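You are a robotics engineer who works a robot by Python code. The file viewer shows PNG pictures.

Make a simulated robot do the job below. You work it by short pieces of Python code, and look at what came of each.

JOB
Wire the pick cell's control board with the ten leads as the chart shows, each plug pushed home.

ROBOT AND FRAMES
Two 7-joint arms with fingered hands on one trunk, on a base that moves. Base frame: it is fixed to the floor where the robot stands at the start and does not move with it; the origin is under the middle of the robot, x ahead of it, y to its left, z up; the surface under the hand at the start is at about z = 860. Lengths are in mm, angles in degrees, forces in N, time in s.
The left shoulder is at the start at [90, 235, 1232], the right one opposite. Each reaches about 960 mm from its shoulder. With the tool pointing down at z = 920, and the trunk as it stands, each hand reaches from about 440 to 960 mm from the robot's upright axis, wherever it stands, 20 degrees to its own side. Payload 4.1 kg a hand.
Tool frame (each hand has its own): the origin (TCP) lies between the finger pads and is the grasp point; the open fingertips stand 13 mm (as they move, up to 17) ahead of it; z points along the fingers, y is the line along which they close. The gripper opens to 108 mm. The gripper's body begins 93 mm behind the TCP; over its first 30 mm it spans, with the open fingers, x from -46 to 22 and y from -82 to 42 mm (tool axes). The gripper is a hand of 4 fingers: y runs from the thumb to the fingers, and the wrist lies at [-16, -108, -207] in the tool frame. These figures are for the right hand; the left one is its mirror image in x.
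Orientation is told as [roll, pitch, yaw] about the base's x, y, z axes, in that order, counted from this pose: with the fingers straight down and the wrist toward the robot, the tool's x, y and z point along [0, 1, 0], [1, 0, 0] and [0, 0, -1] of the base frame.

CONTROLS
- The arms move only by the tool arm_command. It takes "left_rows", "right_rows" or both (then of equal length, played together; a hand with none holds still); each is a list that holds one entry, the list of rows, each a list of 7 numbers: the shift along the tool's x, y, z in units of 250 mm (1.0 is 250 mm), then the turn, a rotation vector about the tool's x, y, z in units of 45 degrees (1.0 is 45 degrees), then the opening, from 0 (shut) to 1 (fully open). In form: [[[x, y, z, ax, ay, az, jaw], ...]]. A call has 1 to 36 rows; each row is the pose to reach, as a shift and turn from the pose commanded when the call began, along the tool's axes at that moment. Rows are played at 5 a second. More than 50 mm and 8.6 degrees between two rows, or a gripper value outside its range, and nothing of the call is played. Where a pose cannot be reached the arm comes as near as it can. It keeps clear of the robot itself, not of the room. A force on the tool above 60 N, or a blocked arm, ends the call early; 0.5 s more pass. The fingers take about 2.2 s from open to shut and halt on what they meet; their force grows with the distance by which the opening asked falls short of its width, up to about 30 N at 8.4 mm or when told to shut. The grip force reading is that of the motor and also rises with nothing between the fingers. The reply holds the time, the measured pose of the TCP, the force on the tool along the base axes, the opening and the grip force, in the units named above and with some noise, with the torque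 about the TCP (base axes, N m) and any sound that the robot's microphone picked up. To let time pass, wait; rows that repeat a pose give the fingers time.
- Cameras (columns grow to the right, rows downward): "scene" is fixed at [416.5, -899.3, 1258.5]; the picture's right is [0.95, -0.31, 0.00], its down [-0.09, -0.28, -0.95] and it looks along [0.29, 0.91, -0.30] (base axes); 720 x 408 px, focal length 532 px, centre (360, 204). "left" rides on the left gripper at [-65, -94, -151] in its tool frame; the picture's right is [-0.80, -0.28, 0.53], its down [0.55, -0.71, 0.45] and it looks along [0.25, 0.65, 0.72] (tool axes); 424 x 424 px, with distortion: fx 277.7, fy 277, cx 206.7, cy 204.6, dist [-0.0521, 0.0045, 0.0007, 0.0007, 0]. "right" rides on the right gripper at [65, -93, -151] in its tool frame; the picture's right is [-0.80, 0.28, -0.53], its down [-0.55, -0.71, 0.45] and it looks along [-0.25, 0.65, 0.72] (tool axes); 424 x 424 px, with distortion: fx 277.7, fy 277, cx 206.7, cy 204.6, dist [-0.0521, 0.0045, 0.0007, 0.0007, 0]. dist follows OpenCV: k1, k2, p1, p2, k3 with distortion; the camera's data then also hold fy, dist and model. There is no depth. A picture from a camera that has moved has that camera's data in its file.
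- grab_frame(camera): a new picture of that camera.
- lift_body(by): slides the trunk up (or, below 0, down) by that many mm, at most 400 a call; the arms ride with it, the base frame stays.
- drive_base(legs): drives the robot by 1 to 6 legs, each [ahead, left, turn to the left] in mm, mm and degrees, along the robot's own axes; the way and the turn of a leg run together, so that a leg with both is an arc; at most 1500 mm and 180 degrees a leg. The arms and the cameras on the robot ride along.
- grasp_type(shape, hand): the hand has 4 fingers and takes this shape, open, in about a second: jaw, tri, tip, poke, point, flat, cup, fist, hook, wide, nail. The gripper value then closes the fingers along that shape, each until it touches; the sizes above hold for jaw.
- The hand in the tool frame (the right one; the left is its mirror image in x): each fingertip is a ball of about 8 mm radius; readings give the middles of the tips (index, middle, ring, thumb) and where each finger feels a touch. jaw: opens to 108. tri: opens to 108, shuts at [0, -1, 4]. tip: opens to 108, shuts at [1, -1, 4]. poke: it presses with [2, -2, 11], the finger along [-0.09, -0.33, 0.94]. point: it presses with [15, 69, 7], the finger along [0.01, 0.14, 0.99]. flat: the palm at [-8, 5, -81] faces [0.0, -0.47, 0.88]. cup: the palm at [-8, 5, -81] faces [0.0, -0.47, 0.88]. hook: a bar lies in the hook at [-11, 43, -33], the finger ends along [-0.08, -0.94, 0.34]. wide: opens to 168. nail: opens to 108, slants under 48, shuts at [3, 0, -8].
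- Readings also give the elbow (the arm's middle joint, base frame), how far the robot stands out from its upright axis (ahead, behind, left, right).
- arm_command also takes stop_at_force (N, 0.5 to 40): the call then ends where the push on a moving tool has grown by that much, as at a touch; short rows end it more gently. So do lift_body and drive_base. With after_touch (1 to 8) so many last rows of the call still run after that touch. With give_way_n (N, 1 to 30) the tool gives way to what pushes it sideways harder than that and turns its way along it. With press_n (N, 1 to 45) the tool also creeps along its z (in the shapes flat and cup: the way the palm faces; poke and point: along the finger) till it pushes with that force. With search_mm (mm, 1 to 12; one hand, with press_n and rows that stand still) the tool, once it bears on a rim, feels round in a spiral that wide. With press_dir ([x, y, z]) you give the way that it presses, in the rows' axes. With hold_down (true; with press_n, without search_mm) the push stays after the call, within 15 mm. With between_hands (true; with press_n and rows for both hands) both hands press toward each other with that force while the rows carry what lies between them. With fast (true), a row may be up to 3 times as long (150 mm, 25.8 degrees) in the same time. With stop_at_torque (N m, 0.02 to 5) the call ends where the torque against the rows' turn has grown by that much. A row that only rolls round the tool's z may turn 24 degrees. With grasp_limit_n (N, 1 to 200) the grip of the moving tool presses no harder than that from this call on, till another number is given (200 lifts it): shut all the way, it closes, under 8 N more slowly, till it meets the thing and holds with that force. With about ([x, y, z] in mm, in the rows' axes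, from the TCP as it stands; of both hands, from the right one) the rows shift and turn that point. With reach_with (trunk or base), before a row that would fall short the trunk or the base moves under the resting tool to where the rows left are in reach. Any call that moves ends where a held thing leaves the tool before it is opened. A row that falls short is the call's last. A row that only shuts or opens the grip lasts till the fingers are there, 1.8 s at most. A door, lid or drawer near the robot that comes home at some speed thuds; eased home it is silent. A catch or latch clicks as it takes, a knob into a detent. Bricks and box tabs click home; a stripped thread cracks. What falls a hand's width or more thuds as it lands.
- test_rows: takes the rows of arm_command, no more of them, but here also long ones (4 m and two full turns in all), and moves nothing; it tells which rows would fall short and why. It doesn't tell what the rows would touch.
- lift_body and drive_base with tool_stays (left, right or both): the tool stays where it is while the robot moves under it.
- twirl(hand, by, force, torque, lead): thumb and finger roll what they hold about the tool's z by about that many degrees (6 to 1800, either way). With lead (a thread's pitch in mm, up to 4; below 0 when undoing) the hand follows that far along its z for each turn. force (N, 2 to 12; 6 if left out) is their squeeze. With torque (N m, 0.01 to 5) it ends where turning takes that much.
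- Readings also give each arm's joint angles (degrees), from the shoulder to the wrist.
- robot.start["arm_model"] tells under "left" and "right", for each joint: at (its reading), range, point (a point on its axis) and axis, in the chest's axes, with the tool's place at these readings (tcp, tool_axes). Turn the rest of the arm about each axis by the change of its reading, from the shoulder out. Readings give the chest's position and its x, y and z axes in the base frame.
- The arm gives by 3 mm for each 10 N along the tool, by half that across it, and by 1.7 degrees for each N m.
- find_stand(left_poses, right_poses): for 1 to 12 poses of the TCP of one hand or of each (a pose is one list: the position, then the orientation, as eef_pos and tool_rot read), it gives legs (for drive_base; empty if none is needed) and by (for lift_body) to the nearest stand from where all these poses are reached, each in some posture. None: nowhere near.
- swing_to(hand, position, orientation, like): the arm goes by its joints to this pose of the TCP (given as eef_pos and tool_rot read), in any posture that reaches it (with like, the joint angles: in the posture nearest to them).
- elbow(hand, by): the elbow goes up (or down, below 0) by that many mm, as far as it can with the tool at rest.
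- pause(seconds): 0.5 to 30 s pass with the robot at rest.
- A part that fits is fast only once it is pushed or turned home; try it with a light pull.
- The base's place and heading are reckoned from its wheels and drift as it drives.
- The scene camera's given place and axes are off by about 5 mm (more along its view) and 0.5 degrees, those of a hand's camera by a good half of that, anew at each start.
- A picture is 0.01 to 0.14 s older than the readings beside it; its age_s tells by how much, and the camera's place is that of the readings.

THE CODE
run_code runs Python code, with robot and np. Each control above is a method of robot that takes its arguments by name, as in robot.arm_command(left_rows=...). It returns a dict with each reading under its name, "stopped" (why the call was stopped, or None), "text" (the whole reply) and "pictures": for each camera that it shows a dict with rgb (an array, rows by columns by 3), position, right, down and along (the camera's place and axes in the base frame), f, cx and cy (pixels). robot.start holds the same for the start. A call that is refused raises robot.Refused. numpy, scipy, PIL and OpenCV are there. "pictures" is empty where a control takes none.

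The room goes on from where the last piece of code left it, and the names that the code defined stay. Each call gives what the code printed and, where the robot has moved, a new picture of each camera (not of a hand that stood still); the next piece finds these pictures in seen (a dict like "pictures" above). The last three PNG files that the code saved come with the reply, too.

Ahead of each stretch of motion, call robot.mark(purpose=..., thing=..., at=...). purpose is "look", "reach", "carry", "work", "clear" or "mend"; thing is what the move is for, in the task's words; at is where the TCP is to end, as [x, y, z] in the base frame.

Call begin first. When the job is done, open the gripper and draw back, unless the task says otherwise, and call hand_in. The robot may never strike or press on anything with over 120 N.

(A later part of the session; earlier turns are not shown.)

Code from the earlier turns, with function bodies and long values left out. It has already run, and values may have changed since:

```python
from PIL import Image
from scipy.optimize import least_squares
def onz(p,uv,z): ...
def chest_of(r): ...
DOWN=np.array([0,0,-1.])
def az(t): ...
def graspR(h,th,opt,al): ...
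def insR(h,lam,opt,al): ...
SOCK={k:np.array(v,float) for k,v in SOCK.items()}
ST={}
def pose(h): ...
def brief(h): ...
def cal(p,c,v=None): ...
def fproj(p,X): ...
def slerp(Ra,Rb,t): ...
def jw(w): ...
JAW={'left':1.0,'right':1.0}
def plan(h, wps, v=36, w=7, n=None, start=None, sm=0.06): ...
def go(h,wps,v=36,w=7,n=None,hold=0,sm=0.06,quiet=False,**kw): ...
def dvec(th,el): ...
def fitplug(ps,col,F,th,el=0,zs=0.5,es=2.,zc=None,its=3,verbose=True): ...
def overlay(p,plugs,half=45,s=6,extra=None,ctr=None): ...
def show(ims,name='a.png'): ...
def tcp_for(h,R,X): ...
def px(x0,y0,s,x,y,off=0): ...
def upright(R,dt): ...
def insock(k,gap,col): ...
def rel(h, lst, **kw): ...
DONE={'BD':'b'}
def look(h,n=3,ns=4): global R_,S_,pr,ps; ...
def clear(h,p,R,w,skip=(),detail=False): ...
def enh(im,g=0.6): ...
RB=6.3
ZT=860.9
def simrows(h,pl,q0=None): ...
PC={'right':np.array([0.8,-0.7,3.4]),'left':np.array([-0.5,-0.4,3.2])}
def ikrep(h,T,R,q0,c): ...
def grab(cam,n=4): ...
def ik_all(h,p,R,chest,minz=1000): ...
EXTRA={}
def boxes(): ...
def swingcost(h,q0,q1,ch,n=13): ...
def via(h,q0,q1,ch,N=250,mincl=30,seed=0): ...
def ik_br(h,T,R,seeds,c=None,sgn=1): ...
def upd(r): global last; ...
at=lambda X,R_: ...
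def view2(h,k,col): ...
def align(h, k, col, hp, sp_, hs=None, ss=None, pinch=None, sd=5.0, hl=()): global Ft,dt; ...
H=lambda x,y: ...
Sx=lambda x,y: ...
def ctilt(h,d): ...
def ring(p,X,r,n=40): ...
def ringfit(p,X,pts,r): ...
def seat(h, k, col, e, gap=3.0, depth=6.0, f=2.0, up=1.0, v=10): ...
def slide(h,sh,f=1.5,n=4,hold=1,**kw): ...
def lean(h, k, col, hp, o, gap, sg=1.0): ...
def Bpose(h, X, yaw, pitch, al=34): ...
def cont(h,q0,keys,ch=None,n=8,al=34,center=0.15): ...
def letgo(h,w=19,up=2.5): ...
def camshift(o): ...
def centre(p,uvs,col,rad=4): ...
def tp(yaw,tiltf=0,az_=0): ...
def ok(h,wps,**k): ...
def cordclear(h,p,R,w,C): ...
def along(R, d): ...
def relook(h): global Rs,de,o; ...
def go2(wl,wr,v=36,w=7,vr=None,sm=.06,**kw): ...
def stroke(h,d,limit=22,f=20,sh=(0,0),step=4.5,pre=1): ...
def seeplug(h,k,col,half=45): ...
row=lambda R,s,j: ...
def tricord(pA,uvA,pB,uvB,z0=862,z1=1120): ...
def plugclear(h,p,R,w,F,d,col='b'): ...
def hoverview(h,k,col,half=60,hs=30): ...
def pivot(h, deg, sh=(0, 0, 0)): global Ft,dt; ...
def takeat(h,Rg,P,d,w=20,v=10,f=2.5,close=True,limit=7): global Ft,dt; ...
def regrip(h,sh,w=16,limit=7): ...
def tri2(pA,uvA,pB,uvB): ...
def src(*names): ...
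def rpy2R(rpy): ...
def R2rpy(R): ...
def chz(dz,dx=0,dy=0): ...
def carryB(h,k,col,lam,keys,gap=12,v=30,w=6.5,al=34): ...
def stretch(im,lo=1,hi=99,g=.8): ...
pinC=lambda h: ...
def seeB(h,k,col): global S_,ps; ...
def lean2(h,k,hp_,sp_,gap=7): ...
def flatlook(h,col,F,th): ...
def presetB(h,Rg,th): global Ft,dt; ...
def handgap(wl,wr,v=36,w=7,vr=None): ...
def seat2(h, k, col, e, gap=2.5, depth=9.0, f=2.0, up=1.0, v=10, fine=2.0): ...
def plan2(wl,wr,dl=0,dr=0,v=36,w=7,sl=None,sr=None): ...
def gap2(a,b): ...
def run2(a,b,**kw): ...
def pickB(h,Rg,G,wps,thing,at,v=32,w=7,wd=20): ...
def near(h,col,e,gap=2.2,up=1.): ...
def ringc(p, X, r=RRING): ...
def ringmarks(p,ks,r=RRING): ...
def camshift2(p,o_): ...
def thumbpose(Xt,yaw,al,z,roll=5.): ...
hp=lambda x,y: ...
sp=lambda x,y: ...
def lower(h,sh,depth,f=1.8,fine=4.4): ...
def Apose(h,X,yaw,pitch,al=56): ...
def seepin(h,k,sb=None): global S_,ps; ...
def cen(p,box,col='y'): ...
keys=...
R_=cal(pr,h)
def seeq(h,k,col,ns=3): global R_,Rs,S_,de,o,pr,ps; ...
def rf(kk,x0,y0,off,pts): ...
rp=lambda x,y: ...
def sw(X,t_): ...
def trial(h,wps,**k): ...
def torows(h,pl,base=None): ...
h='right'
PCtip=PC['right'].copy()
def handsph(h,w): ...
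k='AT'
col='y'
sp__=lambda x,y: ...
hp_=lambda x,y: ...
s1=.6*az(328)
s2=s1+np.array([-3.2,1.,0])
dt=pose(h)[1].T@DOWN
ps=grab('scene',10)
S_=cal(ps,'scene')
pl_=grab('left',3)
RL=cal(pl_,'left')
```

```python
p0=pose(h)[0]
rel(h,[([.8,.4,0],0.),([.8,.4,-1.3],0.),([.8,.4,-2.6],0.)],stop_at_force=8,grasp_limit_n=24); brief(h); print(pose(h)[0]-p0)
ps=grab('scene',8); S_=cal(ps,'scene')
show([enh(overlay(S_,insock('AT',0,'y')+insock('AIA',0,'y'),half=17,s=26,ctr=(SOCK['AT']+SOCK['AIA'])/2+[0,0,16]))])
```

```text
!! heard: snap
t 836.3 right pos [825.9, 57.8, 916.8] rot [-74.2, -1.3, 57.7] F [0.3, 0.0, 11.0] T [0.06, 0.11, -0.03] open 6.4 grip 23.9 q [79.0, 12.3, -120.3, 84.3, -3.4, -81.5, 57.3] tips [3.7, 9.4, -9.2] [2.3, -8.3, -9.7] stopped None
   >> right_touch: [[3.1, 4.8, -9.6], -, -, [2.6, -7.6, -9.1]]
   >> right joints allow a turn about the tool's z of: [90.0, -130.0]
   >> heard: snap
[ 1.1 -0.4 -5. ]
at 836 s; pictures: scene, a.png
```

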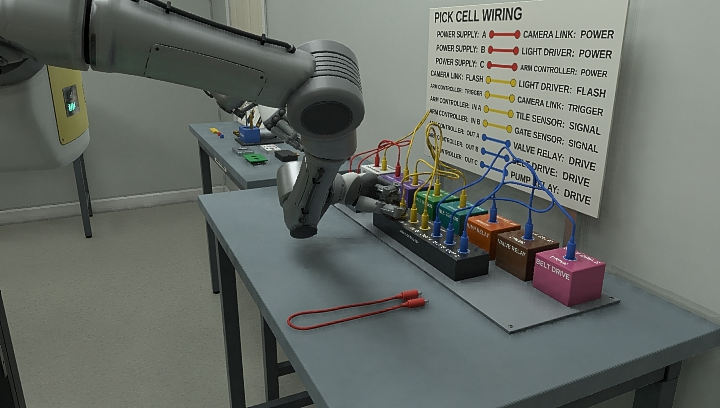

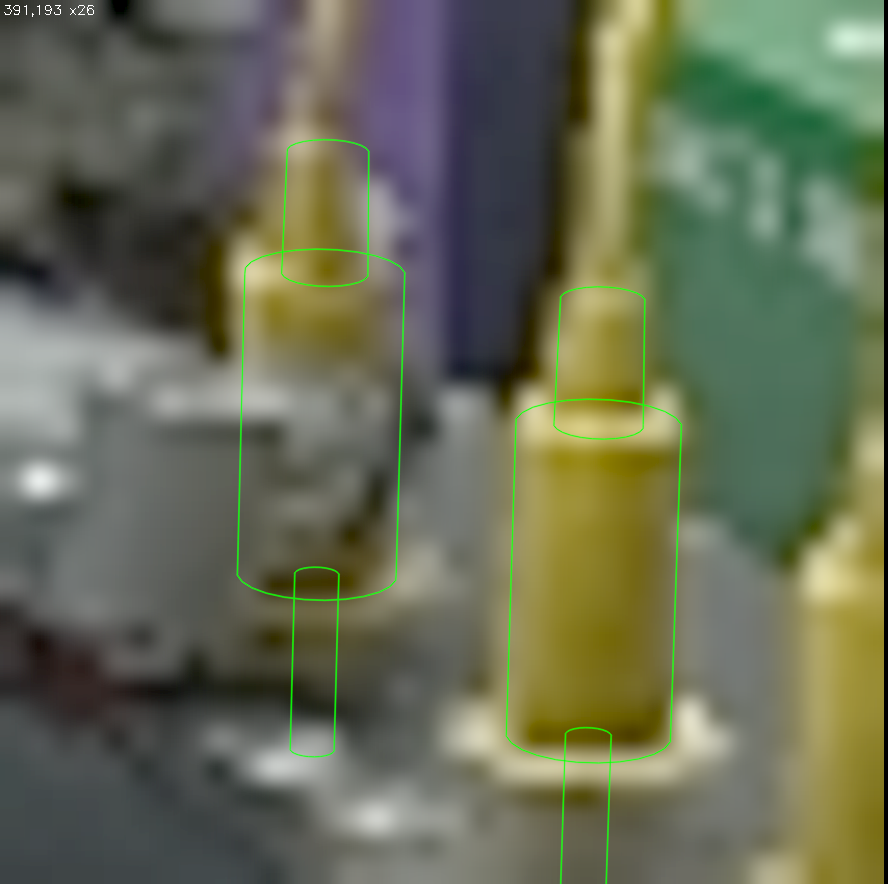

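```python
DONE['AT']='y'
ps=grab('scene',3); S_=cal(ps,'scene')
from PIL import Image
im=Image.fromarray(np.clip(S_['rgb'],0,255).astype(np.uint8)).resize((1440,816),Image.LANCZOS); im.save('a.png')
pl_=grab('left',1); Image.fromarray(np.clip(pl_['rgb'],0,255).astype(np.uint8)).resize((848,848),Image.LANCZOS).save('b.png')
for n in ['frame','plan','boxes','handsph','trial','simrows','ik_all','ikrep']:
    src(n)
```

```text
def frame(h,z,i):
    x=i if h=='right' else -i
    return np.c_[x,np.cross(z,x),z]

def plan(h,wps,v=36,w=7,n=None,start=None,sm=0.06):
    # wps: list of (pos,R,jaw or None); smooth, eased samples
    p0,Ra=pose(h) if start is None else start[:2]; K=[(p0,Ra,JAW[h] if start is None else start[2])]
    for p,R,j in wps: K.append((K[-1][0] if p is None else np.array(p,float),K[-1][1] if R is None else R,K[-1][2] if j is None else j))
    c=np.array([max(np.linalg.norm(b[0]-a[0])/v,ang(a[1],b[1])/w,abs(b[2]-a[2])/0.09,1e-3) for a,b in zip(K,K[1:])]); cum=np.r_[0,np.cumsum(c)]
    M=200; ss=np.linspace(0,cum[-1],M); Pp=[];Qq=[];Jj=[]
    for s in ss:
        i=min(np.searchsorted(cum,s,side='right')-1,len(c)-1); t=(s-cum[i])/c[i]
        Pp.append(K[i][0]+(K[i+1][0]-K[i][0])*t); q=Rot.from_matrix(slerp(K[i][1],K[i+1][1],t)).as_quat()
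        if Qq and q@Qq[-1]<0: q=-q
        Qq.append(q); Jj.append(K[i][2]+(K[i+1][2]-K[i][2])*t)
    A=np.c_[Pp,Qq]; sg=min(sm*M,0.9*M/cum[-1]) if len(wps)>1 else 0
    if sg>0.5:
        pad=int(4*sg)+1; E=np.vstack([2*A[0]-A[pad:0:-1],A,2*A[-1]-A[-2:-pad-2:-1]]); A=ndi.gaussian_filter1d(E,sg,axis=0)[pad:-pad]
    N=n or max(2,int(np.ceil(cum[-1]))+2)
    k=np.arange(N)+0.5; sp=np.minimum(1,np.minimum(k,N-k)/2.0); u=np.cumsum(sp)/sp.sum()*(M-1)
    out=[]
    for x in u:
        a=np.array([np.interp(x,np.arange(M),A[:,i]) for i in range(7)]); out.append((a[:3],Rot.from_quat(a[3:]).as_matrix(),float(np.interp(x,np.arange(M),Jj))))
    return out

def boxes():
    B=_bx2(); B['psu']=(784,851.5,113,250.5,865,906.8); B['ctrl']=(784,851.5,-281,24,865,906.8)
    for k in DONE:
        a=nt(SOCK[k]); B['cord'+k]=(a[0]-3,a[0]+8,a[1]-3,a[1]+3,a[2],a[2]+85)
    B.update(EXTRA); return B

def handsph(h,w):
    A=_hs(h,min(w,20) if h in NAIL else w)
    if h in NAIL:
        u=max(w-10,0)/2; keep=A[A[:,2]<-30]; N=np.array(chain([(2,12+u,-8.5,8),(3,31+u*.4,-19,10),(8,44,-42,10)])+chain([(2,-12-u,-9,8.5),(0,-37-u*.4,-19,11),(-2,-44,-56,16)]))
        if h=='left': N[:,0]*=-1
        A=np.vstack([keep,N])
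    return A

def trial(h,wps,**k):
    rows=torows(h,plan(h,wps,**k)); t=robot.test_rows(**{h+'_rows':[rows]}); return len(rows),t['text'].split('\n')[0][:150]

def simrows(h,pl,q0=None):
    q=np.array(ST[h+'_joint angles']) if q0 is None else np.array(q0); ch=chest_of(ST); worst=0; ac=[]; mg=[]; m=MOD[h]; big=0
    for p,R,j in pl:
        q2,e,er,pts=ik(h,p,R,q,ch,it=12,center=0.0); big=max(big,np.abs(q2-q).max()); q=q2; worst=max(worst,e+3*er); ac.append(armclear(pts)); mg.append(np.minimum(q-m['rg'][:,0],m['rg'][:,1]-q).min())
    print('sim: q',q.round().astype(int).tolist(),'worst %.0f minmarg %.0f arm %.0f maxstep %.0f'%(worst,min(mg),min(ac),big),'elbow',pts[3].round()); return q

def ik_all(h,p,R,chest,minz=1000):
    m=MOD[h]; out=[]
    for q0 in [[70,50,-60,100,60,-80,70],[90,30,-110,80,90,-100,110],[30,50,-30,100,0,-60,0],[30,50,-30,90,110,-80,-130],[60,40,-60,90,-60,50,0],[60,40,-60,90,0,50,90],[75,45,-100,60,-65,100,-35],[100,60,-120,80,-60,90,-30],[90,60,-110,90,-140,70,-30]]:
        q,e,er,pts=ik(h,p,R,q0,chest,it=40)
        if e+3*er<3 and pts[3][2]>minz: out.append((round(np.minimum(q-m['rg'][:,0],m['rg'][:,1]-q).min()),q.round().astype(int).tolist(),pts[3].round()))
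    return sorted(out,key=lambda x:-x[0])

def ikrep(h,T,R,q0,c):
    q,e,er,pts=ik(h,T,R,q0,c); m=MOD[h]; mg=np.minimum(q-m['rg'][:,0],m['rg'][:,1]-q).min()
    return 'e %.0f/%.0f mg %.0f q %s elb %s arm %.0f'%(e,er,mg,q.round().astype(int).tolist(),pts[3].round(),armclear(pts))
at 836 s; pictures: a.png, b.png
```

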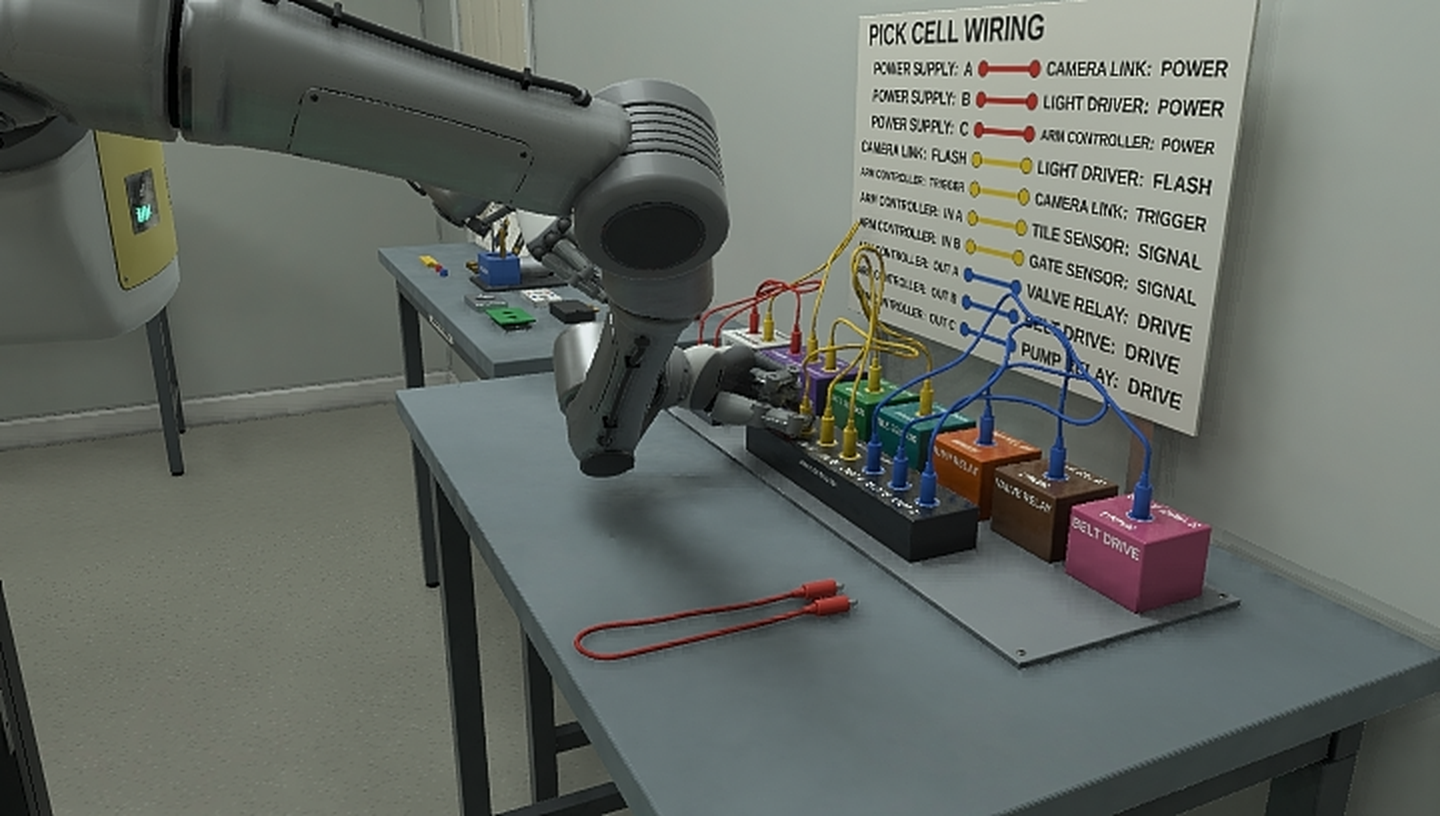

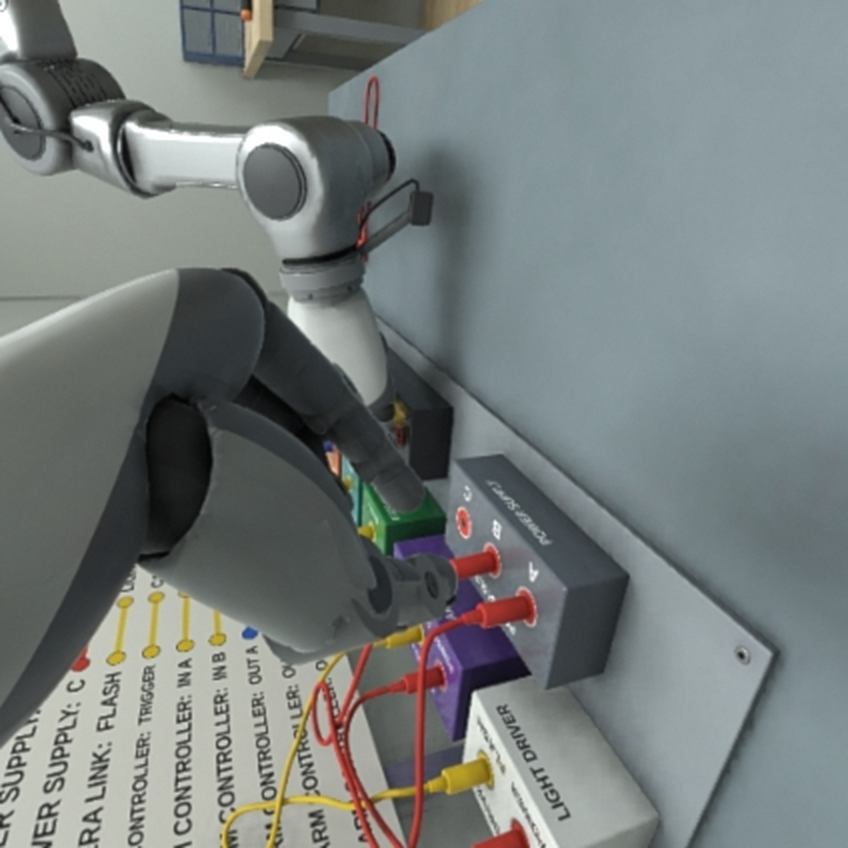

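```python
print(keys)
print({k_:robot.start[k_] for k_ in robot.start if 'eef' in k_ or 'tool_rot' in k_ or 'joint angles' in k_})
print(chest_of(ST))
F1,th1,_=fitplug([S_],'r',np.array([734,-190,ZT+RB]),5,zs=.3,es=.5)
F2,th2,_=fitplug([S_],'r',np.array([734,-224,ZT+RB]),5,zs=.3,es=.5)
show([enh(overlay(S_,[(F1,dvec(th1,0),'r'),(F2,dvec(th2,0),'r')],half=45,s=10))])
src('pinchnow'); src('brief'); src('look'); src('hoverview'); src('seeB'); print(PC,PCtip,EXTRA)
```

```text
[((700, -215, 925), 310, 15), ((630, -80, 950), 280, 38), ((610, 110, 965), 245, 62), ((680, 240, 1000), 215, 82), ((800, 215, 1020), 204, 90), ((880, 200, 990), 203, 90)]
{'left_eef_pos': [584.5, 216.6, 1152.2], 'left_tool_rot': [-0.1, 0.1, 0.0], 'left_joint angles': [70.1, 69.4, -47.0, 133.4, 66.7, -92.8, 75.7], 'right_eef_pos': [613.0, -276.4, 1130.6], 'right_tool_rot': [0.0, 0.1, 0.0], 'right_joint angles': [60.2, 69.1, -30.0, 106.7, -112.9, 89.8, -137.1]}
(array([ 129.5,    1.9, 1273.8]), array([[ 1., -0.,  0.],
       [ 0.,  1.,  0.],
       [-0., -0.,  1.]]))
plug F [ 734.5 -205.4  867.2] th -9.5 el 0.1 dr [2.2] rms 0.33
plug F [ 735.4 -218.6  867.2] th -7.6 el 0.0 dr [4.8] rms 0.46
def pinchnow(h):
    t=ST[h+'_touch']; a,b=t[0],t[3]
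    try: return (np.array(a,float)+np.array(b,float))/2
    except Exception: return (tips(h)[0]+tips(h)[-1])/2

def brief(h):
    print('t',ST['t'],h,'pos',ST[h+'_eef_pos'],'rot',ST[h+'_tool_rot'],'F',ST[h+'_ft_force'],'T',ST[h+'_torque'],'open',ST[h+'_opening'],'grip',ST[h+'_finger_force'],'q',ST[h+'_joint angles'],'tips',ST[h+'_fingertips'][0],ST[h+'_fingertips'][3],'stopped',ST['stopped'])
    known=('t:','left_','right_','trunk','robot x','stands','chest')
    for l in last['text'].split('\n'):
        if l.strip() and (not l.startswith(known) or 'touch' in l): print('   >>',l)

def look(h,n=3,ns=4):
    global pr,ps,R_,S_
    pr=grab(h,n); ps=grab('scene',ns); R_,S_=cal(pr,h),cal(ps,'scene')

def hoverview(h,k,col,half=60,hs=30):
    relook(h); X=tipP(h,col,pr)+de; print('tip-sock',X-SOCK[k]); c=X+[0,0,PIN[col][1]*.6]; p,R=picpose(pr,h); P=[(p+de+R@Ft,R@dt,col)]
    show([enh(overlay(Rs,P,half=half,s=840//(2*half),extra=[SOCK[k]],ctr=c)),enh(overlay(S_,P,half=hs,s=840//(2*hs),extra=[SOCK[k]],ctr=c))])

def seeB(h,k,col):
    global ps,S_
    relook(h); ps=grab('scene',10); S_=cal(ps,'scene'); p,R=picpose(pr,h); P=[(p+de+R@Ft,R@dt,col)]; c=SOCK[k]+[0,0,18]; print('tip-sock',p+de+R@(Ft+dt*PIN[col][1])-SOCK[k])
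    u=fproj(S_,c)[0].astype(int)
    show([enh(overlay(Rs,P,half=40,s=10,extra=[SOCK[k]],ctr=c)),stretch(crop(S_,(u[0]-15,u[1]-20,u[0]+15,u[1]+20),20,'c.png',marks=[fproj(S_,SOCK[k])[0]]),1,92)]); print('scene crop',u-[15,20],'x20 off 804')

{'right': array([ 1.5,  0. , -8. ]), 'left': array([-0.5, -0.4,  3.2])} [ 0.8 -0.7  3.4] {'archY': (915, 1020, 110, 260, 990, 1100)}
at 836 s; pictures: a.png
```

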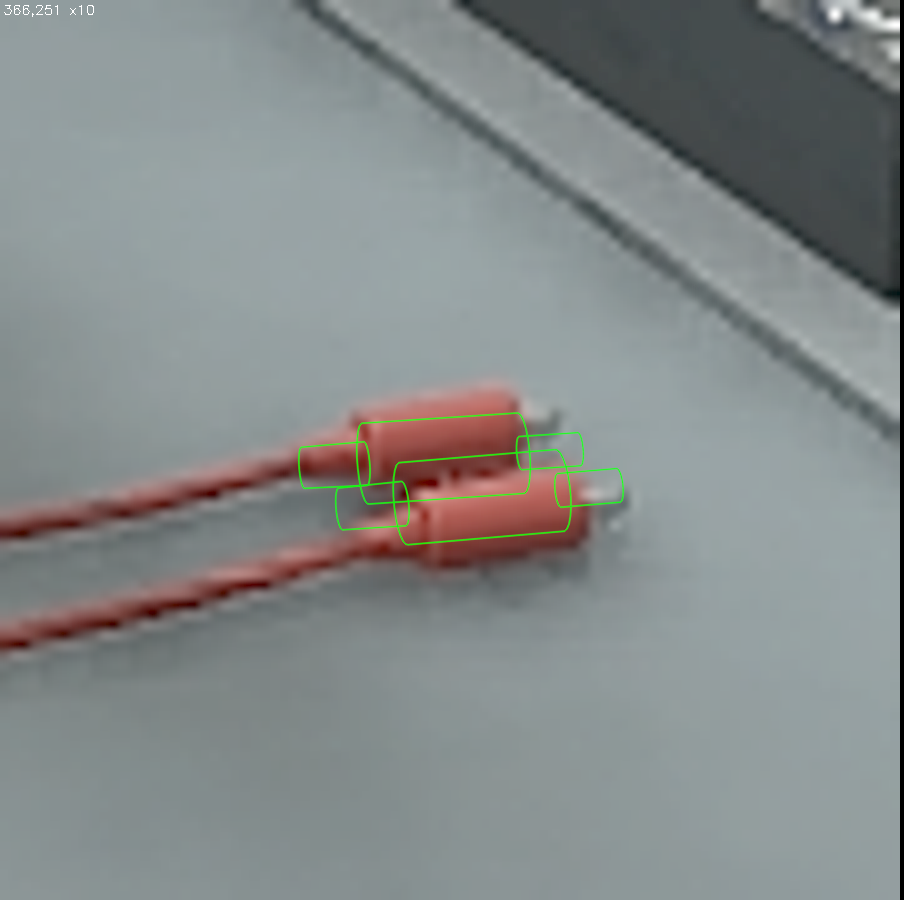

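```python
Y=onz(S_,np.array([px(366,251,10,x,y,0) for x,y in [(515,425),(358,450),(578,508),(420,530)]]),ZT+RB); print(Y)
F1=Y[0]; th1=np.degrees(np.arctan2(*(Y[0]-Y[1])[1::-1])); F2=Y[2]; th2=np.degrees(np.arctan2(*(Y[2]-Y[3])[1::-1])); print(th1,th2)
Rg=graspR(h='left',th=th1,opt='B',al=34); G=F1-15*az(th1); G[2]=ZT+8.6
print(R2rpy(Rg),tcp_for('left',Rg,G))
ch=chest_of(ST)
for x in ik_all('left',tcp_for('left',Rg,G),Rg,ch)[:5]: print(x)
Ri=upright(insR('left',205,'B',34),Rg.T@az(th1)); print(R2rpy(Ri))
for lam in (185,195,205,215,225):
    Ri=insR('left',lam,'B',34); T=tcp_for('left',Ri,SOCK['PC']+[0,0,16]); print(lam,clear('left',T,Ri,14,skip=('psu',),detail=True),ikrep('left',T,Ri,[50,95,-90,110,0,27,3],ch))
import inspect
print(ST['left_opening'],JAW)
```

```text
[[ 737.5 -196.5  867.2]
 [ 710.5 -196.9  867.2]
 [ 735.8 -224.9  867.2]
 [ 709.8 -224.1  867.2]]
0.8039620513389373 -1.8165120017784164
[ 56.    0.  -89.2] [ 720.2 -197.1  871.7]
(35, [54, 12, -90, 87, -15, -48, 19], array([ 517.,  239., 1049.]))
(35, [66, 12, -103, 87, -14, -50, 38], array([ 557.,  226., 1113.]))
(35, [57, 12, -94, 87, -15, -48, 25], array([ 530.,  238., 1067.]))
(35, [63, 12, -100, 87, -14, -49, 33], array([ 548.,  231., 1096.]))
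(35, [61, 12, -98, 87, -15, -49, 31], array([ 543.,  234., 1088.]))
[-34.   0. 115.]
185 (-0.6, 'plugPB', [-5.0, 28.0, -20.0]) e 0/0 mg 31 q [91, 39, -113, 90, -121, 84, 6] elb [ 583.  346. 1321.] arm 170
195 (3.1, 'plugPB', [-5.0, 28.0, -20.0]) e 0/0 mg 28 q [91, 35, -114, 83, -113, 87, 10] elb [ 589.  324. 1317.] arm 170
205 (7.1, 'plugPB', [-4.0, 25.0, -14.0]) e 0/0 mg 25 q [91, 32, -114, 76, -106, 90, 12] elb [ 593.  305. 1309.] arm 67
215 (11.4, 'plugPB', [-4.0, 25.0, -14.0]) e 0/0 mg 22 q [90, 29, -115, 68, -99, 93, 14] elb [ 596.  289. 1299.] arm 67
225 (15.5, 'plugPB', [-1.0, 20.0, 5.0]) e 0/0 mg 19 q [89, 27, -115, 60, -93, 96, 16] elb [ 598.  274. 1286.] arm 67
18.9 {'left': 0.17592592592592593, 'right': 0.0}
at 836 s; pictures: none, as the robot has not moved
```

```python
p,R=pose('right'); p=p+[0,0,4.5]
Rp=rpy2R([0,0,10]); Pp=np.array([450,-410,1100.])
wr=[(p+60*az(148)+[0,0,22],R,jw(20)),(p+110*az(165)+[0,0,75],slerp(R,Rp,.15),jw(22)),((610,-130,1060),slerp(R,Rp,.6),jw(23)),(Pp,Rp,jw(23))]
F1=np.array([735,-193,ZT+RB]); th1=2.
Rg=graspR('left',th1,'B',34); G=F1-15*az(th1); G[2]=ZT+8.6; T=tcp_for('left',Rg,G)
wl=[((660,100,1000),slerp(pose('left')[1],Rg,.6),jw(19)),(T+[-12,10,70],Rg,jw(19)),(T+[0,0,32],Rg,jw(19))]
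a,b=plan2(wl,wr,dl=9,sr=(p,R,jw(18))); print(len(a),gap2(a,b))
print([clear('right',x[0],x[1],20) for x in b]); print([clear('left',x[0],x[1],20) for x in a])
simrows('right',b); qg=simrows('left',a)
print(robot.test_rows(left_rows=[torows('left',a)],right_rows=[torows('right',b)])['text'][:500])
h='left'; presetB(h,Rg,th1)
keys=[((705,-170,915),345,10),((670,-90,935),315,28),((640,30,950),280,50),((640,150,965),245,72),((700,225,975),218,86),((765,240,960),210,90)]
wps,Ti=carryB(h,'PC','r',210,keys)
pl=plan(h,wps,v=30,w=6.5,start=(T+[0,0,15],Rg,0.)); print(len(pl)); simrows(h,pl,qg); print([clear(h,x[0],x[1],13) for x in pl])
```

```text
28 [204, 191, 172, 164, 170, 193, 226, 262, 298, 327, 337, 339, 340, 340, 341, 341, 341, 343, 346, 351, 349, 330, 303, 278, 258, 250, 255, 257]
[2.1, 19.4, 38.7, 66.4, 83.5, 96.6, 111.4, 132.6, 151.9, 172.1, 184.4, 192.6, 198.8, 204.0, 208.9, 213.8, 219.0, 225.8, 230.9, 237.7, 243.8, 246.0, 246.0, 246.0, 246.0, 246.0, 246.0, 246.0]
[106.4, 106.4, 106.4, 106.4, 106.4, 106.4, 106.4, 106.4, 106.4, 105.1, 97.9, 97.4, 104.5, 111.3, 122.3, 127.2, 126.5, 123.4, 117.6, 110.7, 103.6, 96.5, 89.4, 82.2, 73.0, 56.7, 38.1, 31.3]
sim: q [-64, 74, 59, 142, 70, -57, 35] worst 298 minmarg 2 arm 77 maxstep 44 elbow [  13. -581. 1292.]
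sim: q [54, 12, -87, 92, -11, -53, 15] worst 0 minmarg 10 arm 106 maxstep 9 elbow [ 520.  243. 1053.]
right hand would fall short: row 12, 13, 14, 15, 16, 17, 18, 19, 20, 21, 22, 23, 24, 25, 26, 27, 28 (row 12: joint 4, 6 at its end (1 is at the shoulder); short by 37.0 mm and 5.0 degrees; another posture of the arm reaches the last pose; with reach_with the robot looks for a place from which the rows are in reach)
left fingertips at the last pose, as now bent (base frame): [[722.0, -211.0, 901.0], [680.0, -192.0, 939.0], [683.0, -188.0, 959.0], [720.0, -176.0, 902.0]]
right fingertips at the la
32
sim: q [107, 20, -145, 74, -75, 70, 13] worst 14 minmarg 2 arm 88 maxstep 12 elbow [ 589.  208. 1383.]
[16.7, 24.1, 33.6, 41.9, 47.8, 52.0, 55.8, 59.4, 62.8, 65.9, 68.6, 70.9, 73.1, 75.5, 77.9, 80.3, 82.6, 84.8, 87.0, 89.3, 91.8, 94.2, 96.3, 98.5, 100.6, 91.1, 79.8, 66.7, 52.9, 32.8, 16.4, 13.6]
at 836 s; pictures: scene
```

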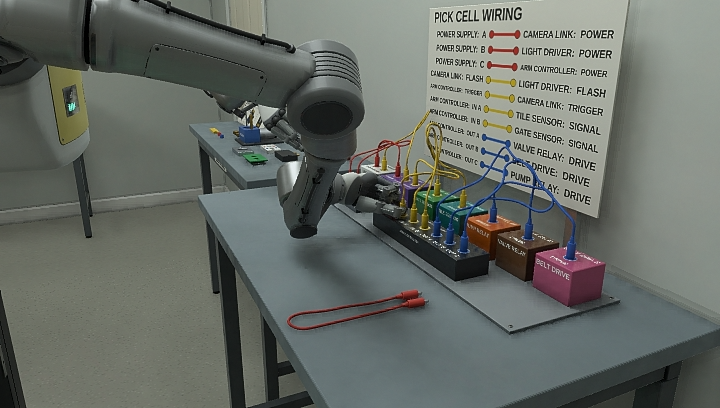

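```python
p,R=pose('right'); p=p+[0,0,4.5]
for Pp,rp in [((613,-350,1190),[0,0,0]),((613,-350,1190),[-30,0,20]),((560,-420,1180),[-30,0,0]),((520,-480,1150),[-30,0,-10]),((500,-520,1100),[-40,0,-10]),((640,-330,1180),[-45,0,30]),((470,-560,1050),[-45,0,-10])]:
    Rp=rpy2R(rp); Pp=np.array(Pp,float)
    wr=[(p+60*az(148)+[0,0,22],R,jw(20)),(p+105*az(165)+[0,0,75],slerp(R,Rp,.1),jw(22)),((690,-130,1080),slerp(R,Rp,.5),jw(23)),(Pp,Rp,jw(23))]
    b=plan('right',wr,start=(p,R,jw(18))); print(Pp,rp,len(b)); simrows('right',b); print('   ',robot.test_rows(right_rows=[torows('right',b)])['text'].split('\n')[0][:200])
h='left'
for keys,lam in [([((705,-170,915),345,10),((670,-90,935),315,28),((640,30,950),280,50),((640,150,965),245,72),((700,225,975),218,86),((765,240,960),210,90)],210),
  ([((710,-170,915),340,8),((680,-90,935),305,20),((660,30,950),270,42),((665,150,965),238,68),((710,225,975),215,86),((765,240,960),206,90)],206),
  ([((710,-170,915),350,15),((680,-90,935),325,40),((660,30,950),290,65),((665,150,965),250,82),((710,225,975),220,90),((765,240,960),206,90)],206),
  ([((700,-180,915),335,8),((650,-110,935),300,20),((610,20,950),270,42),((610,150,965),238,68),((680,235,975),215,86),((760,245,960),206,90)],206)]:
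    wps,Ti=carryB(h,'PC','r',lam,keys)
    pl=plan(h,wps,v=30,w=6.5,start=(T+[0,0,15],Rg,0.)); print(len(pl)); simrows(h,pl,qg)
```

```text
[ 613. -350. 1190.] [0, 0, 0] 20
sim: q [59, 106, -49, 142, 73, -63, 67] worst 90 minmarg 2 arm 77 maxstep 9 elbow [ 250. -598. 1401.]
    right hand would fall short: row 14, 15, 16, 17, 18, 19, 20 (row 14: joint 4, 6 at its end (1 is at the shoulder); short by 11.0 mm and 2.0 degrees; another posture of the arm reaches the last pose; w
[ 613. -350. 1190.] [-30, 0, 20] 20
sim: q [72, 101, -66, 142, 53, -77, 50] worst 135 minmarg 2 arm 77 maxstep 8 elbow [ 287. -596. 1392.]
    right hand would fall short: row 16, 17, 18, 19, 20 (row 16: the arm would meet the robot's body; short by 28.0 mm and 3.0 degrees; the last pose is in reach with the trunk moved by -50.0 mm; with rea
[ 560. -420. 1180.] [-30, 0, 0] 22
sim: q [42, 113, -40, 142, 55, -81, 63] worst 163 minmarg 2 arm 77 maxstep 10 elbow [ 217. -592. 1421.]
    right hand would fall short: row 14, 15, 16, 17, 18, 19, 20, 21, 22 (row 14: joint 4, 6 at its end (1 is at the shoulder); short by 28.0 mm and 3.0 degrees; another posture of the arm reaches the last
[ 520. -480. 1150.] [-30, 0, -10] 24
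sim: q [77, 122, -89, 142, 44, -80, 66] worst 206 minmarg 2 arm 77 maxstep 9 elbow [ 154. -589. 1418.]
    right hand would fall short: row 14, 15, 16, 17, 18, 19, 20, 21, 22, 23, 24 (row 14: joint 4, 6 at its end (1 is at the shoulder); short by 18.0 mm and 2.0 degrees; another posture of the arm reaches 
[ 500. -520. 1100.] [-40, 0, -10] 25
sim: q [106, 120, -139, 142, 18, -87, 64] worst 187 minmarg 2 arm 77 maxstep 8 elbow [ 163. -602. 1376.]
    right hand would fall short: row 14, 15, 16, 17, 18, 19, 20, 21, 22, 23, 24, 25 (row 14: joint 4, 6 at its end (1 is at the shoulder); short by 8.0 mm and 1.0 degrees; another posture of the arm reach
[ 640. -330. 1180.] [-45, 0, 30] 19
sim: q [84, 94, -89, 142, 32, -81, 47] worst 138 minmarg 2 arm 77 maxstep 8 elbow [ 336. -583. 1390.]
    right hand would fall short: row 17, 18, 19 (row 17: the arm would meet the robot's body; short by 13.0 mm and 1.0 degrees; another posture of the arm reaches the last pose; with reach_with the robot 
[ 470. -560. 1050.] [-45, 0, -10] 26
sim: q [94, 118, -145, 142, 1, -82, 70] worst 157 minmarg 2 arm 77 maxstep 10 elbow [ 164. -601. 1381.]
    right hand would fall short: row 14, 15, 16, 17, 18, 19, 20, 21, 22, 23, 24, 25, 26 (row 14: joint 4, 6 at its end (1 is at the shoulder); short by 8.0 mm and 1.0 degrees; another posture of the arm r
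32
sim: q [107, 20, -145, 74, -75, 70, 13] worst 14 minmarg 2 arm 88 maxstep 12 elbow [ 589.  208. 1383.]
32
sim: q [107, 20, -145, 77, -79, 68, 13] worst 2 minmarg 2 arm 88 maxstep 10 elbow [ 588.  209. 1389.]
32
sim: q [107, 20, -145, 77, -79, 68, 13] worst 26 minmarg 2 arm 88 maxstep 27 elbow [ 588.  209. 1389.]
33
sim: q [107, 20, -145, 77, -79, 68, 13] worst 3 minmarg 2 arm 88 maxstep 9 elbow [ 588.  209. 1389.]
at 836 s; pictures: scene
```

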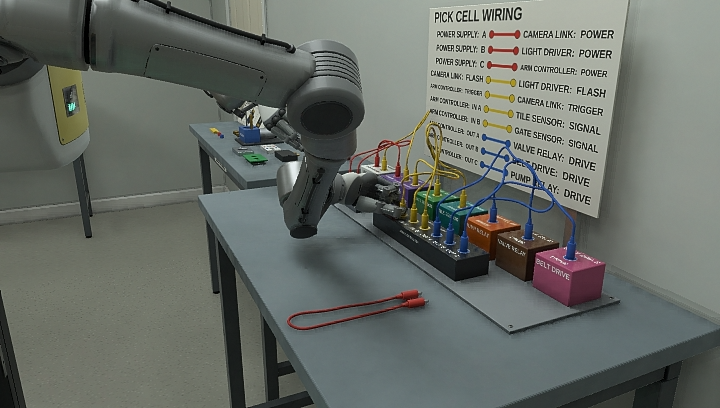

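```python
p,R=pose('right'); p=p+[0,0,4.5]
for Pp,rp in [((700,-400,1160),[-20,0,20]),((720,-400,1160),[-40,0,25]),((680,-400,1150),[0,0,20]),((740,-420,1150),[-60,0,25])]:
    Rp=rpy2R(rp); Pp=np.array(Pp,float)
    wr=[(p+60*az(148)+[0,0,22],R,jw(20)),(p+95*az(165)+[0,0,75],slerp(R,Rp,.1),jw(22)),((715,-130,1080),slerp(R,Rp,.5),jw(23)),(Pp,Rp,jw(23))]
    b=plan('right',wr,start=(p,R,jw(18))); print(Pp,rp,len(b),[clear('right',x[0],x[1],20) for x in b]); simrows('right',b); print('   ',robot.test_rows(right_rows=[torows('right',b)])['text'].split('\n')[0][:200])
```

```text
[ 700. -400. 1160.] [-20, 0, 20] 20 [2.0, 19.0, 39.6, 60.3, 67.1, 72.0, 81.9, 94.1, 107.2, 121.1, 134.4, 145.9, 157.1, 172.1, 192.9, 217.9, 245.8, 275.5, 294.4, 297.3]
sim: q [84, 98, -86, 133, 58, -56, 41] worst 0 minmarg 3 arm 77 maxstep 7 elbow [ 307. -590. 1397.]
    every row is in reach
[ 720. -400. 1160.] [-40, 0, 25] 20 [2.0, 19.0, 39.5, 60.3, 67.2, 72.0, 81.3, 93.2, 106.1, 119.8, 131.9, 142.2, 151.9, 164.8, 183.8, 205.9, 230.4, 257.8, 277.8, 281.6]
sim: q [86, 93, -95, 136, 35, -65, 43] worst 0 minmarg 3 arm 77 maxstep 6 elbow [ 341. -581. 1392.]
    every row is in reach
[ 680. -400. 1150.] [0, 0, 20] 20 [2.0, 18.9, 39.7, 60.2, 67.2, 72.6, 82.9, 95.4, 108.8, 122.8, 136.9, 148.9, 160.7, 176.8, 198.3, 223.7, 252.1, 279.0, 286.1, 288.5]
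sim: q [83, 103, -85, 128, 84, -44, 30] worst 0 minmarg 3 arm 77 maxstep 12 elbow [ 274. -595. 1402.]
    every row is in reach
[ 740. -420. 1150.] [-60, 0, 25] 21 [1.9, 18.4, 38.2, 59.4, 66.7, 71.2, 78.5, 89.8, 102.4, 114.5, 125.4, 134.4, 141.6, 149.3, 161.9, 177.3, 197.7, 221.8, 248.6, 256.8, 260.1]
sim: q [87, 87, -108, 133, 12, -76, 46] worst 0 minmarg 6 arm 77 maxstep 6 elbow [ 379. -568. 1381.]
    every row is in reach
at 836 s; pictures: scene
```

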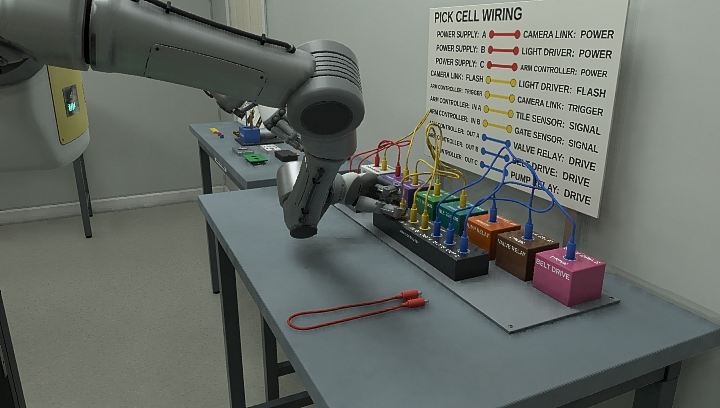

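```python
Rp=rpy2R([0,0,20]); Pp=np.array([680,-400,1150.])
robot.mark(purpose='clear',thing='yellow plug in ARM CONTROLLER: TRIGGER',at=[float(x) for x in Pp])
letgo('right',18,up=4.5)
p,R=pose('right')
go('right',[(p+60*az(148)+[0,0,22],R,jw(20))],v=22)
wr=[(p+95*az(165)+[0,0,75],slerp(R,Rp,.1),jw(22)),((715,-130,1080),slerp(R,Rp,.5),jw(23)),(Pp,Rp,jw(23))]
wl=[((660,100,1000),slerp(pose('left')[1],Rg,.6),jw(19)),(T+[-12,10,70],Rg,jw(19)),(T+[0,0,32],Rg,jw(19))]
a,b=plan2(wl,wr,dl=6); print(gap2(a,b))
robot.mark(purpose='reach',thing='first plug of the last red lead',at=[float(x) for x in T])
if min(gap2(a,b))>100: run2(a,b)
h='left'; col='r'; k='PC'
look(h); show([enh(overlay(R_,[(F1,dvec(th1,0),col)],half=80,s=6))])
```

```text
released [-0.2, 0.4, 0.3] None
t 839.1 right pos [772.9, 89.8, 939.4] rot [-73.9, -1.2, 57.7] F [-0.2, 0.3, 0.8] T [0.02, 0.04, -0.01] open 19.4 grip 0.1 q [79.8, 9.8, -117.6, 91.7, -1.3, -90.4, 54.1] tips [2.5, 17.6, -7.3] [0.8, -18.8, -9.5] stopped None
   >> right joints allow a turn about the tool's z of: [90.0, -130.0]
   err [-0.1  0.  -0.4] ang 0.1
[169, 167, 175, 197, 229, 264, 291, 303, 307, 312, 318, 320, 322, 328, 336, 343, 348, 342, 320, 290, 261, 236, 222, 223, 225]
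25 rows every row is in reach
t 845.3 left pos [718.1, -194.9, 903.6] rot [56.0, 0.2, -88.0] F [-0.2, 0.4, 0.6] T [-0.04, 0.0, -0.02] open 19.1 grip 0.0 q [52.9, 12.5, -86.0, 93.2, -12.0, -53.5, 13.5] tips [0.0, 16.6, 3.7] [0.4, -18.1, 3.0] stopped None
   >> left joints allow a turn about the tool's z of: [120.0, -70.0]
   >> right joints allow a turn about the tool's z of: [130.0, -200.0]
t 845.3 right pos [680.8, -399.3, 1149.9] rot [0.0, -0.3, 20.1] F [-0.7, -0.4, -0.2] T [0.02, -0.01, -0.01] open 21.4 grip 0.0 q [81.2, 103.8, -82.6, 129.5, 82.9, -43.9, 30.8] tips [1.7, 19.1, -6.2] [-1.1, -18.8, -9.1] stopped None
   >> left joints allow a turn about the tool's z of: [120.0, -70.0]
   >> right joints allow a turn about the tool's z of: [130.0, -200.0]
at 845 s; pictures: scene, right, left, a.png
```

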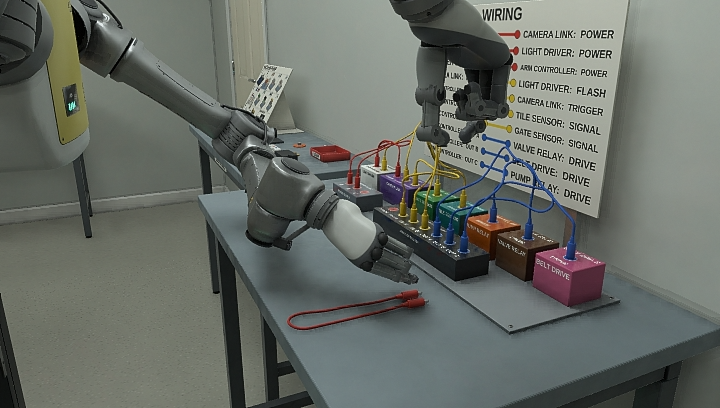

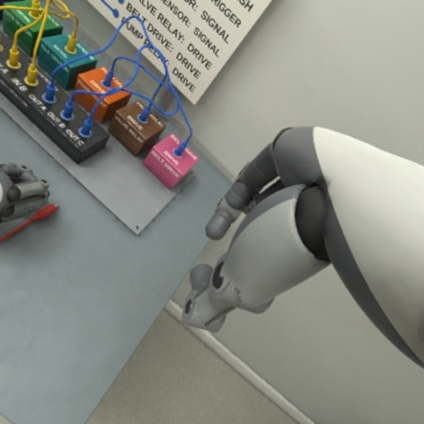

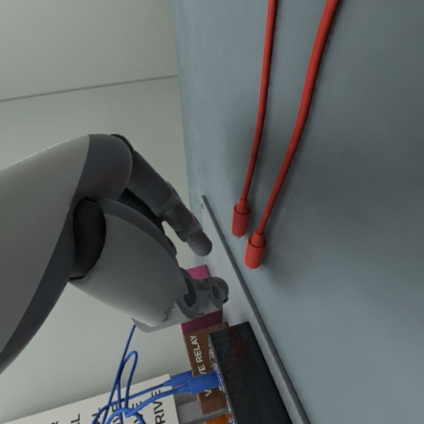

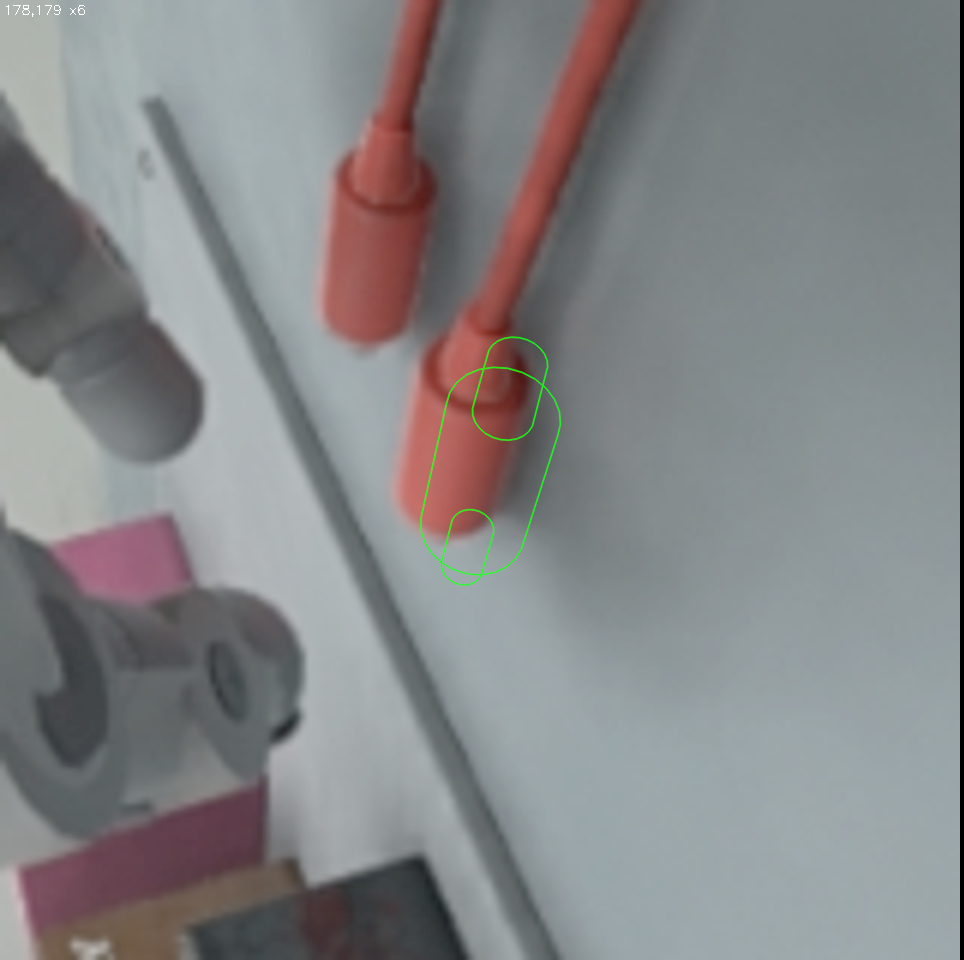

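```python
def tri2(pairs,x0,zs=.5):
    s=least_squares(lambda x:np.r_[np.concatenate([(fproj(c,x)[0]-uv)/g for c,uv,g in pairs]),(x[2]-ZT-RB)/zs],x0); return s.x,s.fun
for hp,sp in [((478,368),(358,450)),((385,177),(420,530))]:
    print(tri2([(R_,px(178,179,6,*hp,0),.5),(S_,px(366,251,10,*sp,0),.7)],np.array([710,-200,867.])))
Fa,tha,_=fitplug([R_],'r',np.array([737,-198,ZT+RB]),1,zs=.3,es=.5)
Fb,thb,_=fitplug([R_],'r',np.array([737,-228,ZT+RB]),1,zs=.3,es=.5)
show([enh(overlay(R_,[(Fa,dvec(tha,0),col),(Fb,dvec(thb,0),col)],half=60,s=7)),enh(overlay(S_,[(Fa,dvec(tha,0),col),(Fb,dvec(thb,0),col)],half=30,s=14))])
```

```text
(array([ 709.5, -199.8,  867.6]), array([0.3, 0.1, 0.2, 1. , 0.8]))
(array([ 708.4, -228.1,  867.8]), array([0.5, 0.1, 0.2, 1.4, 1.2]))
plug F [ 737.  -199.5  867.7] th 2.5 el 1.2 dr [-0.] rms 0.08
plug F [ 735.7 -228.   867.4] th 2.1 el 0.3 dr [-0.2] rms 0.08
at 845 s; pictures: a.png
```

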